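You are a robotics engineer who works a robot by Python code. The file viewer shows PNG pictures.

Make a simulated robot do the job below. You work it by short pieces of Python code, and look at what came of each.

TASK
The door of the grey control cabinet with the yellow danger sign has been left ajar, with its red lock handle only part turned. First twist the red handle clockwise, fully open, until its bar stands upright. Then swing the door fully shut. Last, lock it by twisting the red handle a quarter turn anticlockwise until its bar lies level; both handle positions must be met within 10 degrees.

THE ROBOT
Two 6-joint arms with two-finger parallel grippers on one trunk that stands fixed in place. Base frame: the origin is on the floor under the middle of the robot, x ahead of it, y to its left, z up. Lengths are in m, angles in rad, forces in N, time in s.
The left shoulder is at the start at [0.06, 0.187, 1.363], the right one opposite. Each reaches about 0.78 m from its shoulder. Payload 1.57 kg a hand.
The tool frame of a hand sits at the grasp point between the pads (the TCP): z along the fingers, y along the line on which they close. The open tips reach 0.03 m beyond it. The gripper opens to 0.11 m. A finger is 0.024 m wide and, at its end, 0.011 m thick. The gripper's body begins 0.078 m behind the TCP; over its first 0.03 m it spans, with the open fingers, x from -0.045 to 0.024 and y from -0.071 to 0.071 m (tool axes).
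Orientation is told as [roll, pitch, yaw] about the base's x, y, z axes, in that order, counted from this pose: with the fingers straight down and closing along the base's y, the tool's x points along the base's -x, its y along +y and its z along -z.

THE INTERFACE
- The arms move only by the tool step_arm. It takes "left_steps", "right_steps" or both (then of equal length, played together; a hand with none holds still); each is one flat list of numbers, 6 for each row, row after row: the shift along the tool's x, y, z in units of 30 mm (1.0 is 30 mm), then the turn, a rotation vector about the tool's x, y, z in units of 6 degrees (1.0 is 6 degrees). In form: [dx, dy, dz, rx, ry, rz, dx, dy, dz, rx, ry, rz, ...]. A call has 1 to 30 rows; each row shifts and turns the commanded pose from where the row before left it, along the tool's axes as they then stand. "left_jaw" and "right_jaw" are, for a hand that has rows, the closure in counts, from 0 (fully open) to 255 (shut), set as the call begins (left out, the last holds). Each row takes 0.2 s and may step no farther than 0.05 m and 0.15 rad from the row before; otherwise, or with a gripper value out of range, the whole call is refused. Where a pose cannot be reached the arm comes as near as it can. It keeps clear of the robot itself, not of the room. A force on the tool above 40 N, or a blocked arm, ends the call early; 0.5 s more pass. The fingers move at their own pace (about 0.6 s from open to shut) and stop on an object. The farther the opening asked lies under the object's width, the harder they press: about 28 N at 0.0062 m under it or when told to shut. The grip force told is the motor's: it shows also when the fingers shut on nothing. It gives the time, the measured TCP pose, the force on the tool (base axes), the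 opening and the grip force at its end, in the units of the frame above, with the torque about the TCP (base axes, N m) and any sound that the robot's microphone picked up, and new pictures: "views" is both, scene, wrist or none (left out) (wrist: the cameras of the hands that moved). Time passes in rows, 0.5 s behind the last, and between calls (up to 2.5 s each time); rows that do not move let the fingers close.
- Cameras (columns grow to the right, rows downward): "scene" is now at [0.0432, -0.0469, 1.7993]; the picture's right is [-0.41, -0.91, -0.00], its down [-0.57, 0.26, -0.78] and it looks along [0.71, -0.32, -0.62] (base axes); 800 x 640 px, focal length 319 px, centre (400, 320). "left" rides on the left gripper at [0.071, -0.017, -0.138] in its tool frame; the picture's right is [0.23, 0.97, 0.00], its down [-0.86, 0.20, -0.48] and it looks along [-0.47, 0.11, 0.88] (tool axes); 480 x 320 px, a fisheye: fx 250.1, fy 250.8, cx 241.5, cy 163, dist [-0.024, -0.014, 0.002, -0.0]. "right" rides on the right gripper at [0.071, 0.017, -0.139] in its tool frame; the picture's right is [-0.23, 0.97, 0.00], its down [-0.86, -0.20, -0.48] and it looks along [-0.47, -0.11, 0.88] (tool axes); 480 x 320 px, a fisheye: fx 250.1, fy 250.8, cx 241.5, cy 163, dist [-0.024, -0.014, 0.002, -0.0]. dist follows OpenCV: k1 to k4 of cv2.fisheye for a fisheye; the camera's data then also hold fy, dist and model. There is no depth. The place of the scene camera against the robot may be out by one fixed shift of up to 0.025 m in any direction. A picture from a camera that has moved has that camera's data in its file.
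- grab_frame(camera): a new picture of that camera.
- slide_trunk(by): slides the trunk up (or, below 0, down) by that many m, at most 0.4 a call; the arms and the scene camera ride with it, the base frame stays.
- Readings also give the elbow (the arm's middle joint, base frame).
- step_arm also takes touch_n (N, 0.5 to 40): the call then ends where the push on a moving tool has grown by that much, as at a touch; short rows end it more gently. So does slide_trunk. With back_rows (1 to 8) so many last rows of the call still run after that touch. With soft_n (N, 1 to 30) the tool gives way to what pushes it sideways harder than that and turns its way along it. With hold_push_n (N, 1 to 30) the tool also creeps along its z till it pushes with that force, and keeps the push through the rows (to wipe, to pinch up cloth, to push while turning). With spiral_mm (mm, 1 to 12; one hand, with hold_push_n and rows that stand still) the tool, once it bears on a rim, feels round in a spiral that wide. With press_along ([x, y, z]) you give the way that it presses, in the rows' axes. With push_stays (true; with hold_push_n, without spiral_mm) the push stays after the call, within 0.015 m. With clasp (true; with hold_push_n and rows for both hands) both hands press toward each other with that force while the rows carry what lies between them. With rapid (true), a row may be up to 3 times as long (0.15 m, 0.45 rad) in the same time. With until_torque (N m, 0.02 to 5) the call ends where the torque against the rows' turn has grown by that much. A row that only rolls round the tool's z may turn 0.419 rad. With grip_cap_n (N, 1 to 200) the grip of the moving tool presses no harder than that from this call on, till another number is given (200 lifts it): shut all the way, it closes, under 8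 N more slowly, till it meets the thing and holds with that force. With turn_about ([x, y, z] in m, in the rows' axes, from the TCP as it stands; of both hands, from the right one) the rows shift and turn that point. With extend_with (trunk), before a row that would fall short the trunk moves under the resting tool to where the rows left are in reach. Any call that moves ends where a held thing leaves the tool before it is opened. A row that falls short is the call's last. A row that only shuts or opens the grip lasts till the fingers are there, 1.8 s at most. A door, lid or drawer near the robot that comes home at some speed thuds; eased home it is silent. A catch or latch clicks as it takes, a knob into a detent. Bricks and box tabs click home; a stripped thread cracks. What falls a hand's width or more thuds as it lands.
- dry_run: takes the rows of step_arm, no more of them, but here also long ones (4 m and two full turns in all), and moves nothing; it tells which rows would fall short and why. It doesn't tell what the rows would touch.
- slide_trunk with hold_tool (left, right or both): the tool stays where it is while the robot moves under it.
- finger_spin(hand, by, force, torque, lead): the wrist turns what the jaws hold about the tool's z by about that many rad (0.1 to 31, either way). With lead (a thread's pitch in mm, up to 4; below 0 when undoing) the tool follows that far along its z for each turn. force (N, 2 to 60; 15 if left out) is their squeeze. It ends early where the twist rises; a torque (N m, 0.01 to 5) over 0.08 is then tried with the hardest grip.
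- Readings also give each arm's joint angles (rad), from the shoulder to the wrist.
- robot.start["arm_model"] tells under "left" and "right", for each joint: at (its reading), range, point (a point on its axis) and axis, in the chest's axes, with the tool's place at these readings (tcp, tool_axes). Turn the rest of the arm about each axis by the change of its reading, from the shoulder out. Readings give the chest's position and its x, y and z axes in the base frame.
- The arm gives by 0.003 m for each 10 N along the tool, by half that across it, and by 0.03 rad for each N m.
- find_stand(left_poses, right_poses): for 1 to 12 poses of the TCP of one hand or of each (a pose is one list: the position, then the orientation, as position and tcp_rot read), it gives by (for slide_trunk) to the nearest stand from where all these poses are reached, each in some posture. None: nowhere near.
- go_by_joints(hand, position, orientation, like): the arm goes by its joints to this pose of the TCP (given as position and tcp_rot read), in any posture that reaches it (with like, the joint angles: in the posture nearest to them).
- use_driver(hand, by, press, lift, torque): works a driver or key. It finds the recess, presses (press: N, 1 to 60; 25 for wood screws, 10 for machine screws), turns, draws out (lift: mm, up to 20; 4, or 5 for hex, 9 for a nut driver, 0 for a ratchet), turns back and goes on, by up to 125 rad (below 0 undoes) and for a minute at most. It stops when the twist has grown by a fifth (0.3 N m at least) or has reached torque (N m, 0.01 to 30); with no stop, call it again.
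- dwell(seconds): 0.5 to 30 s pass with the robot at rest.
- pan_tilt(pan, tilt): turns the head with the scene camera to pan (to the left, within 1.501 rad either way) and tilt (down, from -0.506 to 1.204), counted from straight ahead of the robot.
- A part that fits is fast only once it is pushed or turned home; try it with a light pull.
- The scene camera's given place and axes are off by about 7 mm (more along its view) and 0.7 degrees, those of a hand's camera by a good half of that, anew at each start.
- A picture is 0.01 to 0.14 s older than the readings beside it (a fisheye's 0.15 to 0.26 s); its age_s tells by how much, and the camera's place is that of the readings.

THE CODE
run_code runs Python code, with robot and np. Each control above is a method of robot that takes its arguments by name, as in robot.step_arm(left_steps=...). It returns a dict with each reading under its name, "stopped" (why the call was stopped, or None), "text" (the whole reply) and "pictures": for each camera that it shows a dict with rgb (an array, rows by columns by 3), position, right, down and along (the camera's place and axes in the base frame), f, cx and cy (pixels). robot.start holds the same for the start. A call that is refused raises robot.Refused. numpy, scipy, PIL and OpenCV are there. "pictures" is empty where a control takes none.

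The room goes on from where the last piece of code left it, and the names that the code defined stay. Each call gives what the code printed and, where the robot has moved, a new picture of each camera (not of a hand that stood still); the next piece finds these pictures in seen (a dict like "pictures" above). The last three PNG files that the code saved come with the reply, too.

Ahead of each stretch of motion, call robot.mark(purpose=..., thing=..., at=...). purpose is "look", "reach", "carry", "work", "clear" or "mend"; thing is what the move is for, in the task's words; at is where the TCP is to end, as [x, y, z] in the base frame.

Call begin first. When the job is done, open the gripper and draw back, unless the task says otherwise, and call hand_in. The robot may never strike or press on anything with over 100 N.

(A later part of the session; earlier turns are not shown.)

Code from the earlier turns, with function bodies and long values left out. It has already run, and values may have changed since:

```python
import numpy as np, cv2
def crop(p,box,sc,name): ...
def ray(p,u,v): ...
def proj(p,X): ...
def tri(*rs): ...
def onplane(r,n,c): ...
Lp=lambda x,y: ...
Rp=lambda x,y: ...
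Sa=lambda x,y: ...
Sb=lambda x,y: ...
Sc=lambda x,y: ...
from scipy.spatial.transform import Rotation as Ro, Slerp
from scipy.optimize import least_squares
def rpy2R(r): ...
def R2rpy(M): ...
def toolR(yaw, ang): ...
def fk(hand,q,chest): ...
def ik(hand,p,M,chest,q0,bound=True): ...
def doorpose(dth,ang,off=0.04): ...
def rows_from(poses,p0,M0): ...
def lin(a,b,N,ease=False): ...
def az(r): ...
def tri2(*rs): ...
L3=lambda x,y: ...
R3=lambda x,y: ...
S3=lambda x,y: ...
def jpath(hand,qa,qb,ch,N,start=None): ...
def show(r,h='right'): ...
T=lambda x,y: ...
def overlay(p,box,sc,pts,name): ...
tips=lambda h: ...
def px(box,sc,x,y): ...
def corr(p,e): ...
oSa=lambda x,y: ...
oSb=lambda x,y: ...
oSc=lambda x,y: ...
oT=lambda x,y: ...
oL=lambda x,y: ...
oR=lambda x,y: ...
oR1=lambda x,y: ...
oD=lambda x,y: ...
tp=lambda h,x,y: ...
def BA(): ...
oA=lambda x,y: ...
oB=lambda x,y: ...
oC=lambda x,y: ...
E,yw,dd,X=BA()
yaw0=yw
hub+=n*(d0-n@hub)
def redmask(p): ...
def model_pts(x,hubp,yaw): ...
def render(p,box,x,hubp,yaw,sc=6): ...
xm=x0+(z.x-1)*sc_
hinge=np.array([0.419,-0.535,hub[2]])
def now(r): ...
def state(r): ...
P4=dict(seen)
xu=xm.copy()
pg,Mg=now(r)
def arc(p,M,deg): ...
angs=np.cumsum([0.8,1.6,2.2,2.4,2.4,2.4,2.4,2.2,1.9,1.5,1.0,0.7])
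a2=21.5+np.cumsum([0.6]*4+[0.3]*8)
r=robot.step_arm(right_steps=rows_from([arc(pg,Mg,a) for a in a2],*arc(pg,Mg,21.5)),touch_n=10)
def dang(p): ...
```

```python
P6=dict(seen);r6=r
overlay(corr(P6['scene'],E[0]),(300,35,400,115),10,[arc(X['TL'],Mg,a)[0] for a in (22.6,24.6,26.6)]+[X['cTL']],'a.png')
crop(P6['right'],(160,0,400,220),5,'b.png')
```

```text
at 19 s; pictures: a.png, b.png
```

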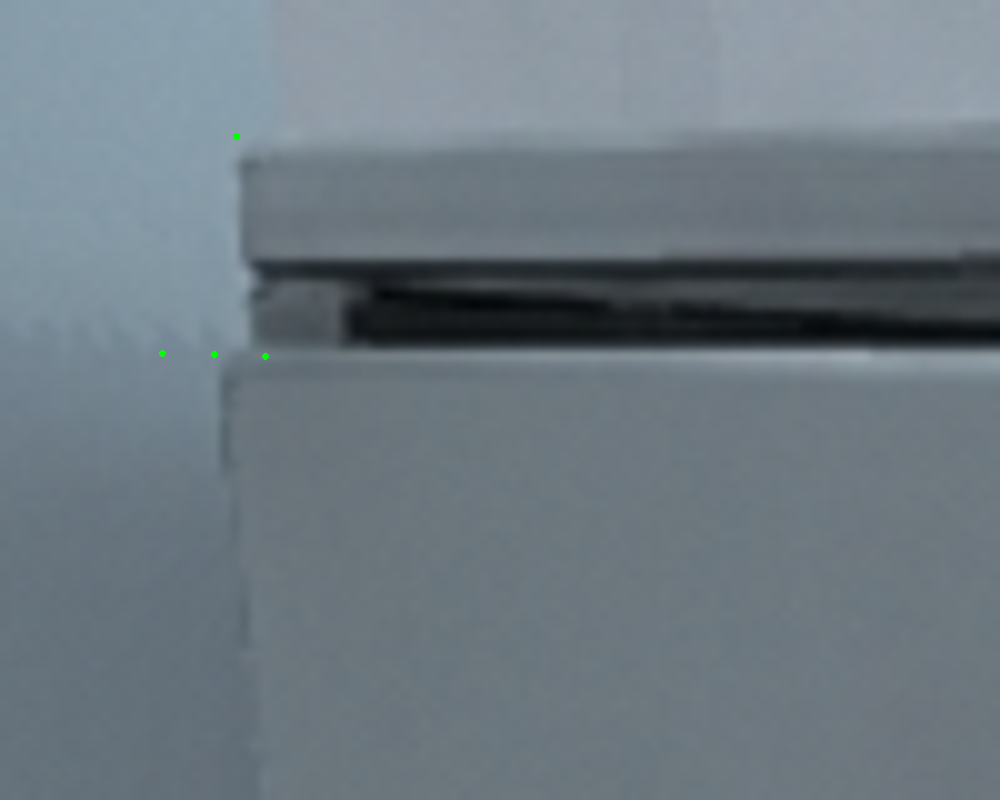

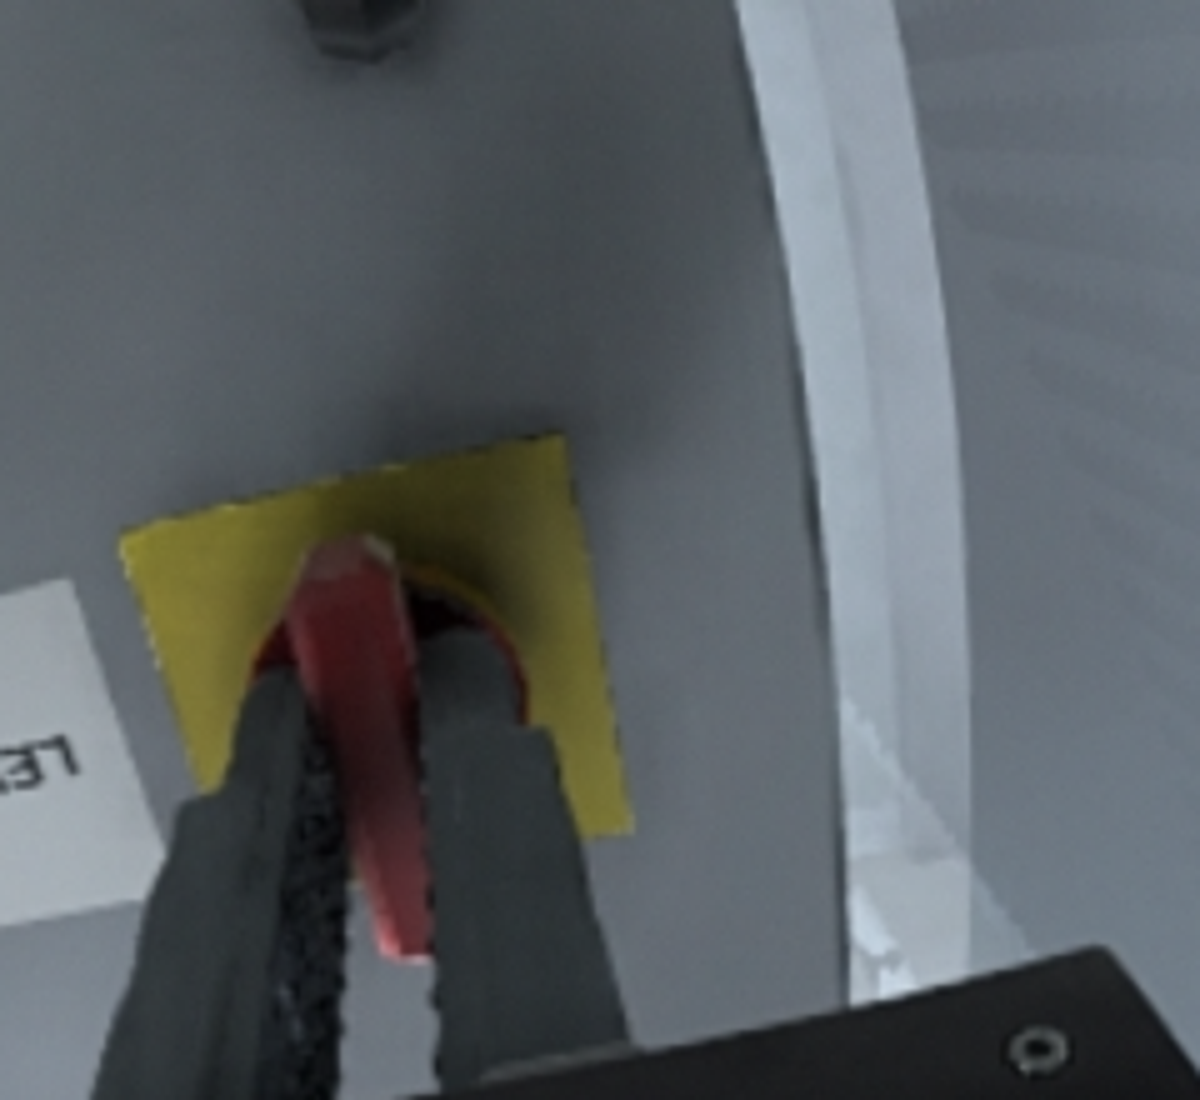

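```python
robot.mark(purpose='work',thing='red lock handle: quarter turn anticlockwise to lock',at=[float(x) for x in r['right_position']])
st_=[3,6,8,8,8,8,8,8,8,8,7,5,3,2];print(sum(st_))
rows=[]
for i,a in enumerate(st_):rows+=[0,0,0.03 if i==0 else 0,0,0,-a/6]
r=robot.step_arm(right_steps=rows,until_torque=0.7);show(r);state(r);print(dang(now(r)[0]))
```

```text
90
clock: 22.4
left_position: [0.2794, 0.1316, 1.0092]
left_tcp_rot: [-0.004, 0.001, 0.296]
left_force: [0.3, 0.1, -0.7]
left_moment: [0.0, -0.01, 0.03]
left_finger_gap: 0.1098
left_grip_force: 0.1
left_joint angles: [-0.253, -0.089, 0.0, 2.321, 0.002, 0.908, 0.548]
left_elbow: [0.0664, 0.1817, 1.381]
right_position: [0.6716, -0.2208, 1.1699]
right_tcp_rot: [-1.573, -0.006, 0.769]
right_force: [-2.8, 4.5, 4.3]
right_moment: [0.07, -0.03, 0.36]
right_finger_gap: 0.0139
right_grip_force: 27.8
right_joint angles: [-0.305, 0.808, 0.0, 1.283, -1.815, 1.173, 0.576]
right_elbow: [0.2791, -0.1191, 1.2676]
right joints allow a turn about the tool's z of: [2.443, -3.491]
trunk travel left (down, up): [-0.621, 0.369]
chest position: [-0.0002, 0.0013, 1.0942]
chest axes: [[1.0, 0.0, 0.0002], [0.0, 1.0, -0.0015], [-0.0002, 0.0015, 1.0]]
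head pan, tilt: [-0.422, 0.67]
heard: click
p [ 0.6716 -0.2208  1.1699] yaw -45.9 pitch 0.1 bar 0.3 F(right,down,in) [-1.1172 -4.3    -5.1809] M [-0.0294 -0.36    0.0702]
24.92280600343985
at 22 s; pictures: scene, right
```

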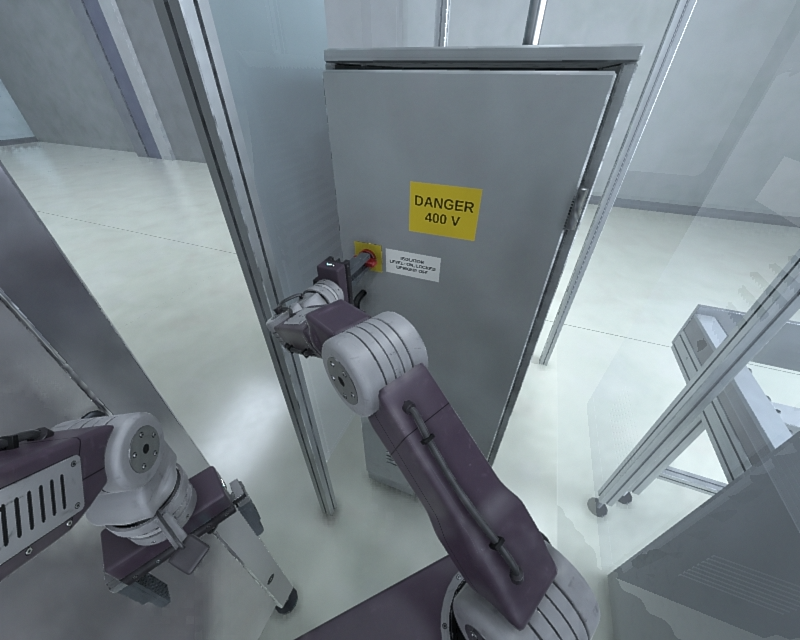

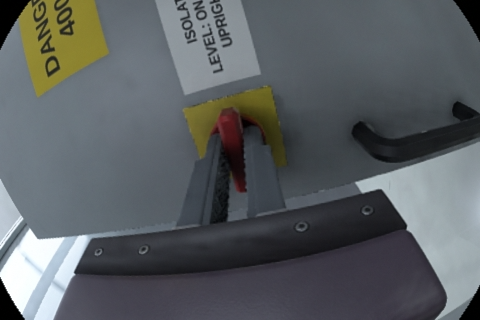

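```python
p,M=now(r);z_=M[:,2];x_=M[:,0]
path=[(p,M),(p,M)]+[(p-b*z_+c*x_,M) for b,c in((.008,0),(.026,0),(.05,.005),(.075,.014),(.097,.023),(.11,.028),(.115,.03))]
kw=dict(right_steps=rows_from(path,p,M));t=robot.dry_run(**kw)['text'];print(t)
if t.startswith('every'):
    robot.mark(purpose='clear',thing='red lock handle',at=[float(v) for v in path[-1][0]])
    r=robot.step_arm(right_jaw=0,**kw);show(r);state(r)
```

```text
every row is in reach
clock: 26.7
left_position: [0.2801, 0.1312, 1.0092]
left_tcp_rot: [-0.002, 0.001, 0.296]
left_force: [0.6, -0.4, -0.1]
left_moment: [-0.01, -0.01, 0.01]
left_finger_gap: 0.1098
left_grip_force: 0.0
left_joint angles: [-0.253, -0.089, 0.0, 2.321, 0.002, 0.908, 0.548]
left_elbow: [0.0697, 0.1844, 1.3807]
right_position: [0.5726, -0.1591, 1.1686]
right_tcp_rot: [-1.568, 0.001, 0.76]
right_force: [-0.2, 0.5, 0.3]
right_moment: [-0.03, 0.01, -0.02]
right_finger_gap: 0.11
right_grip_force: 0.1
right_joint angles: [-0.534, 0.597, 0.0, 1.696, -1.723, 1.4, 0.737]
right_elbow: [0.2249, -0.0948, 1.3086]
right joints allow a turn about the tool's z of: [2.269, -3.665]
trunk travel left (down, up): [-0.621, 0.369]
chest position: [0.001, 0.0004, 1.0924]
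chest axes: [[1.0, 0.0, -0.0007], [0.0, 1.0, -0.0003], [0.0007, 0.0003, 1.0]]
head pan, tilt: [-0.422, 0.67]
p [ 0.5726 -0.1591  1.1686] yaw -46.5 pitch -0.2 bar -0.1 F(right,down,in) [-0.1995 -0.3    -0.5002] M [ 0.0149  0.02   -0.0279]
at 27 s; pictures: scene, right
```

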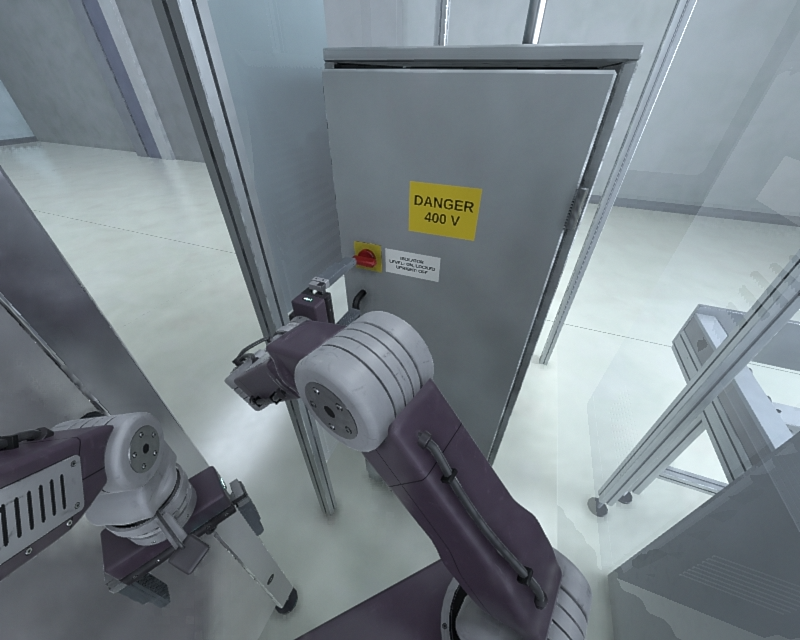

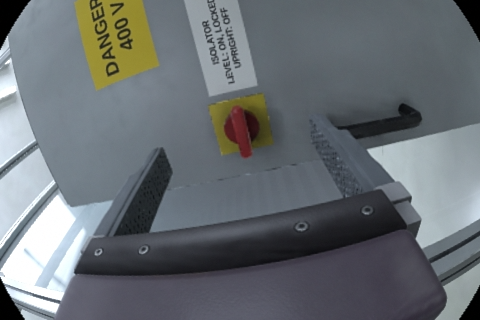

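```python
P7=dict(seen);hubc=arc(hub,Mg,24.7)[0];yc=yaw0-np.radians(24.7)
p=P7['right'];pc=corr(p,E[1]);u=proj(pc,hubc).astype(int);box=(u[0]-45,u[1]-45,u[0]+45,u[1]+45)
m=cv2.GaussianBlur(np.clip((redmask(p)[box[1]:box[3],box[0]:box[2]]-0.15)/0.2,0,1),(0,0),0.8)
def xx(y):
    x=xm.copy();x[0]=y[0]-1;x[6:]=(y[1:]-1)*.03;return x
z=least_squares(lambda y:(render(pc,box,xx(y),hubc,yc)-m).ravel(),np.ones(3),diff_step=0.01);print('bar angle',np.degrees(xx(z.x)[0]),xx(z.x)[6:],z.cost)
overlay(pc,box,10,model_pts(xx(z.x),hubc,yc)[0],'a.png')
overlay(corr(P7['scene'],E[0]),(300,35,400,115),10,[arc(X['TL'],Mg,a)[0] for a in (22.6,24.6,26.6)]+[X['cTL']],'b.png')
```

```text
bar angle 0.6154522181443665 [0.0007 0.0019] 11.440527572179395
at 27 s; pictures: a.png, b.png
```

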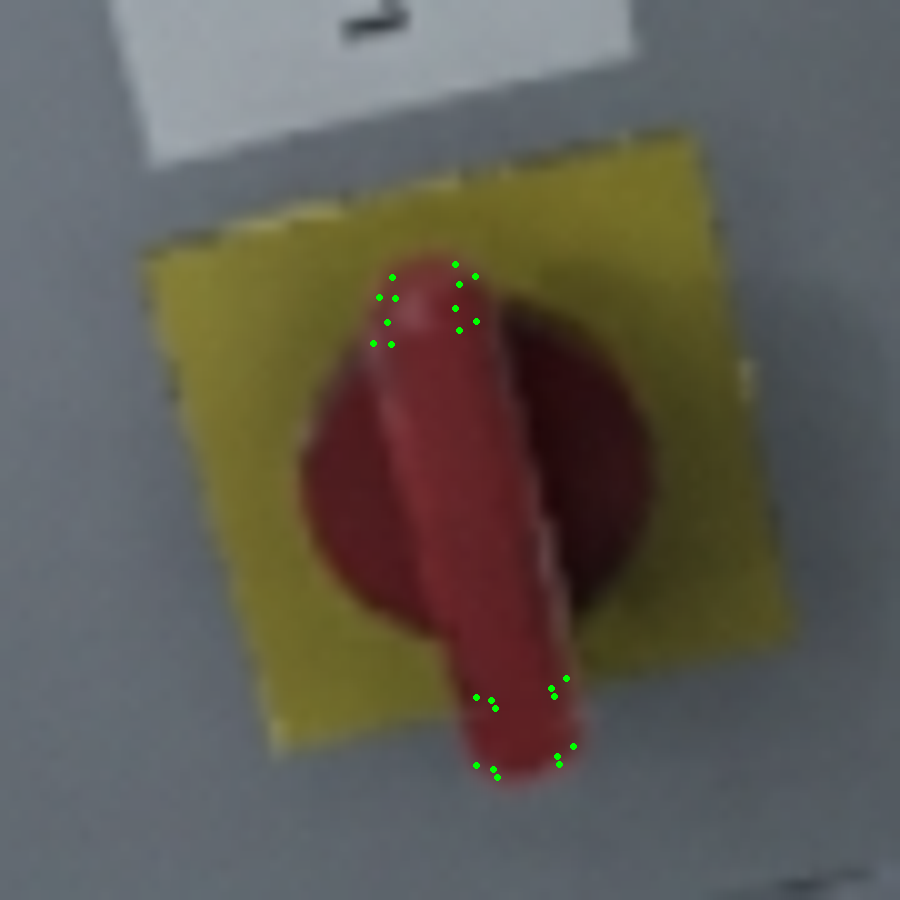

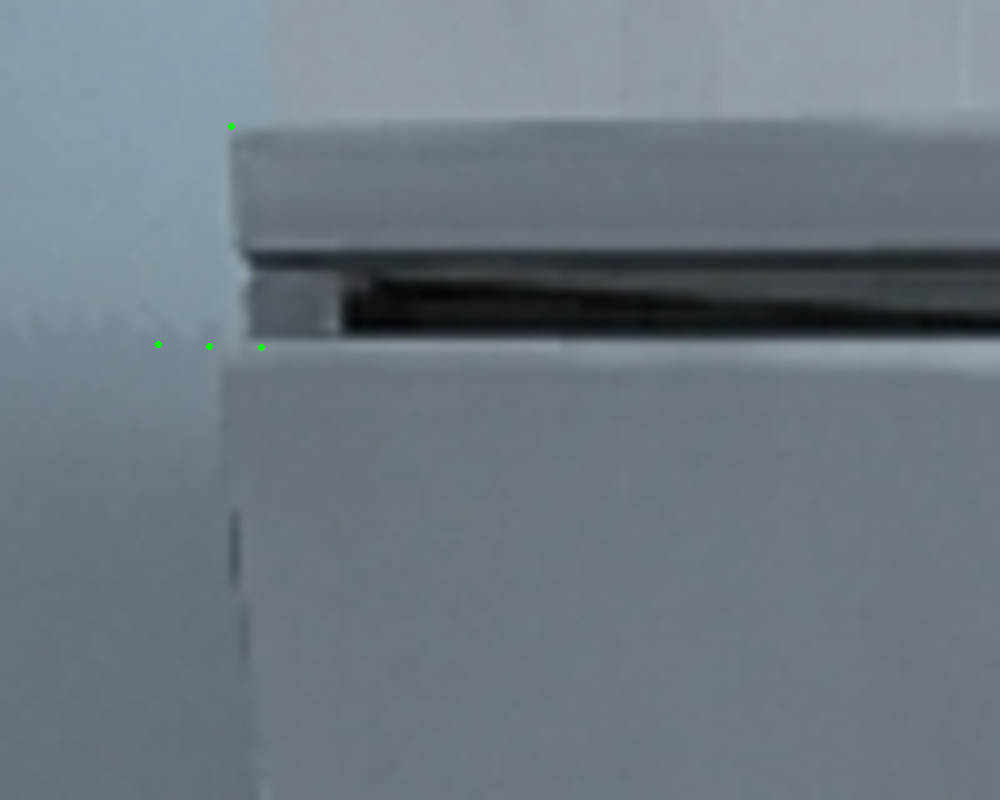

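Request:
hand_in()

```text
Handed in.
```

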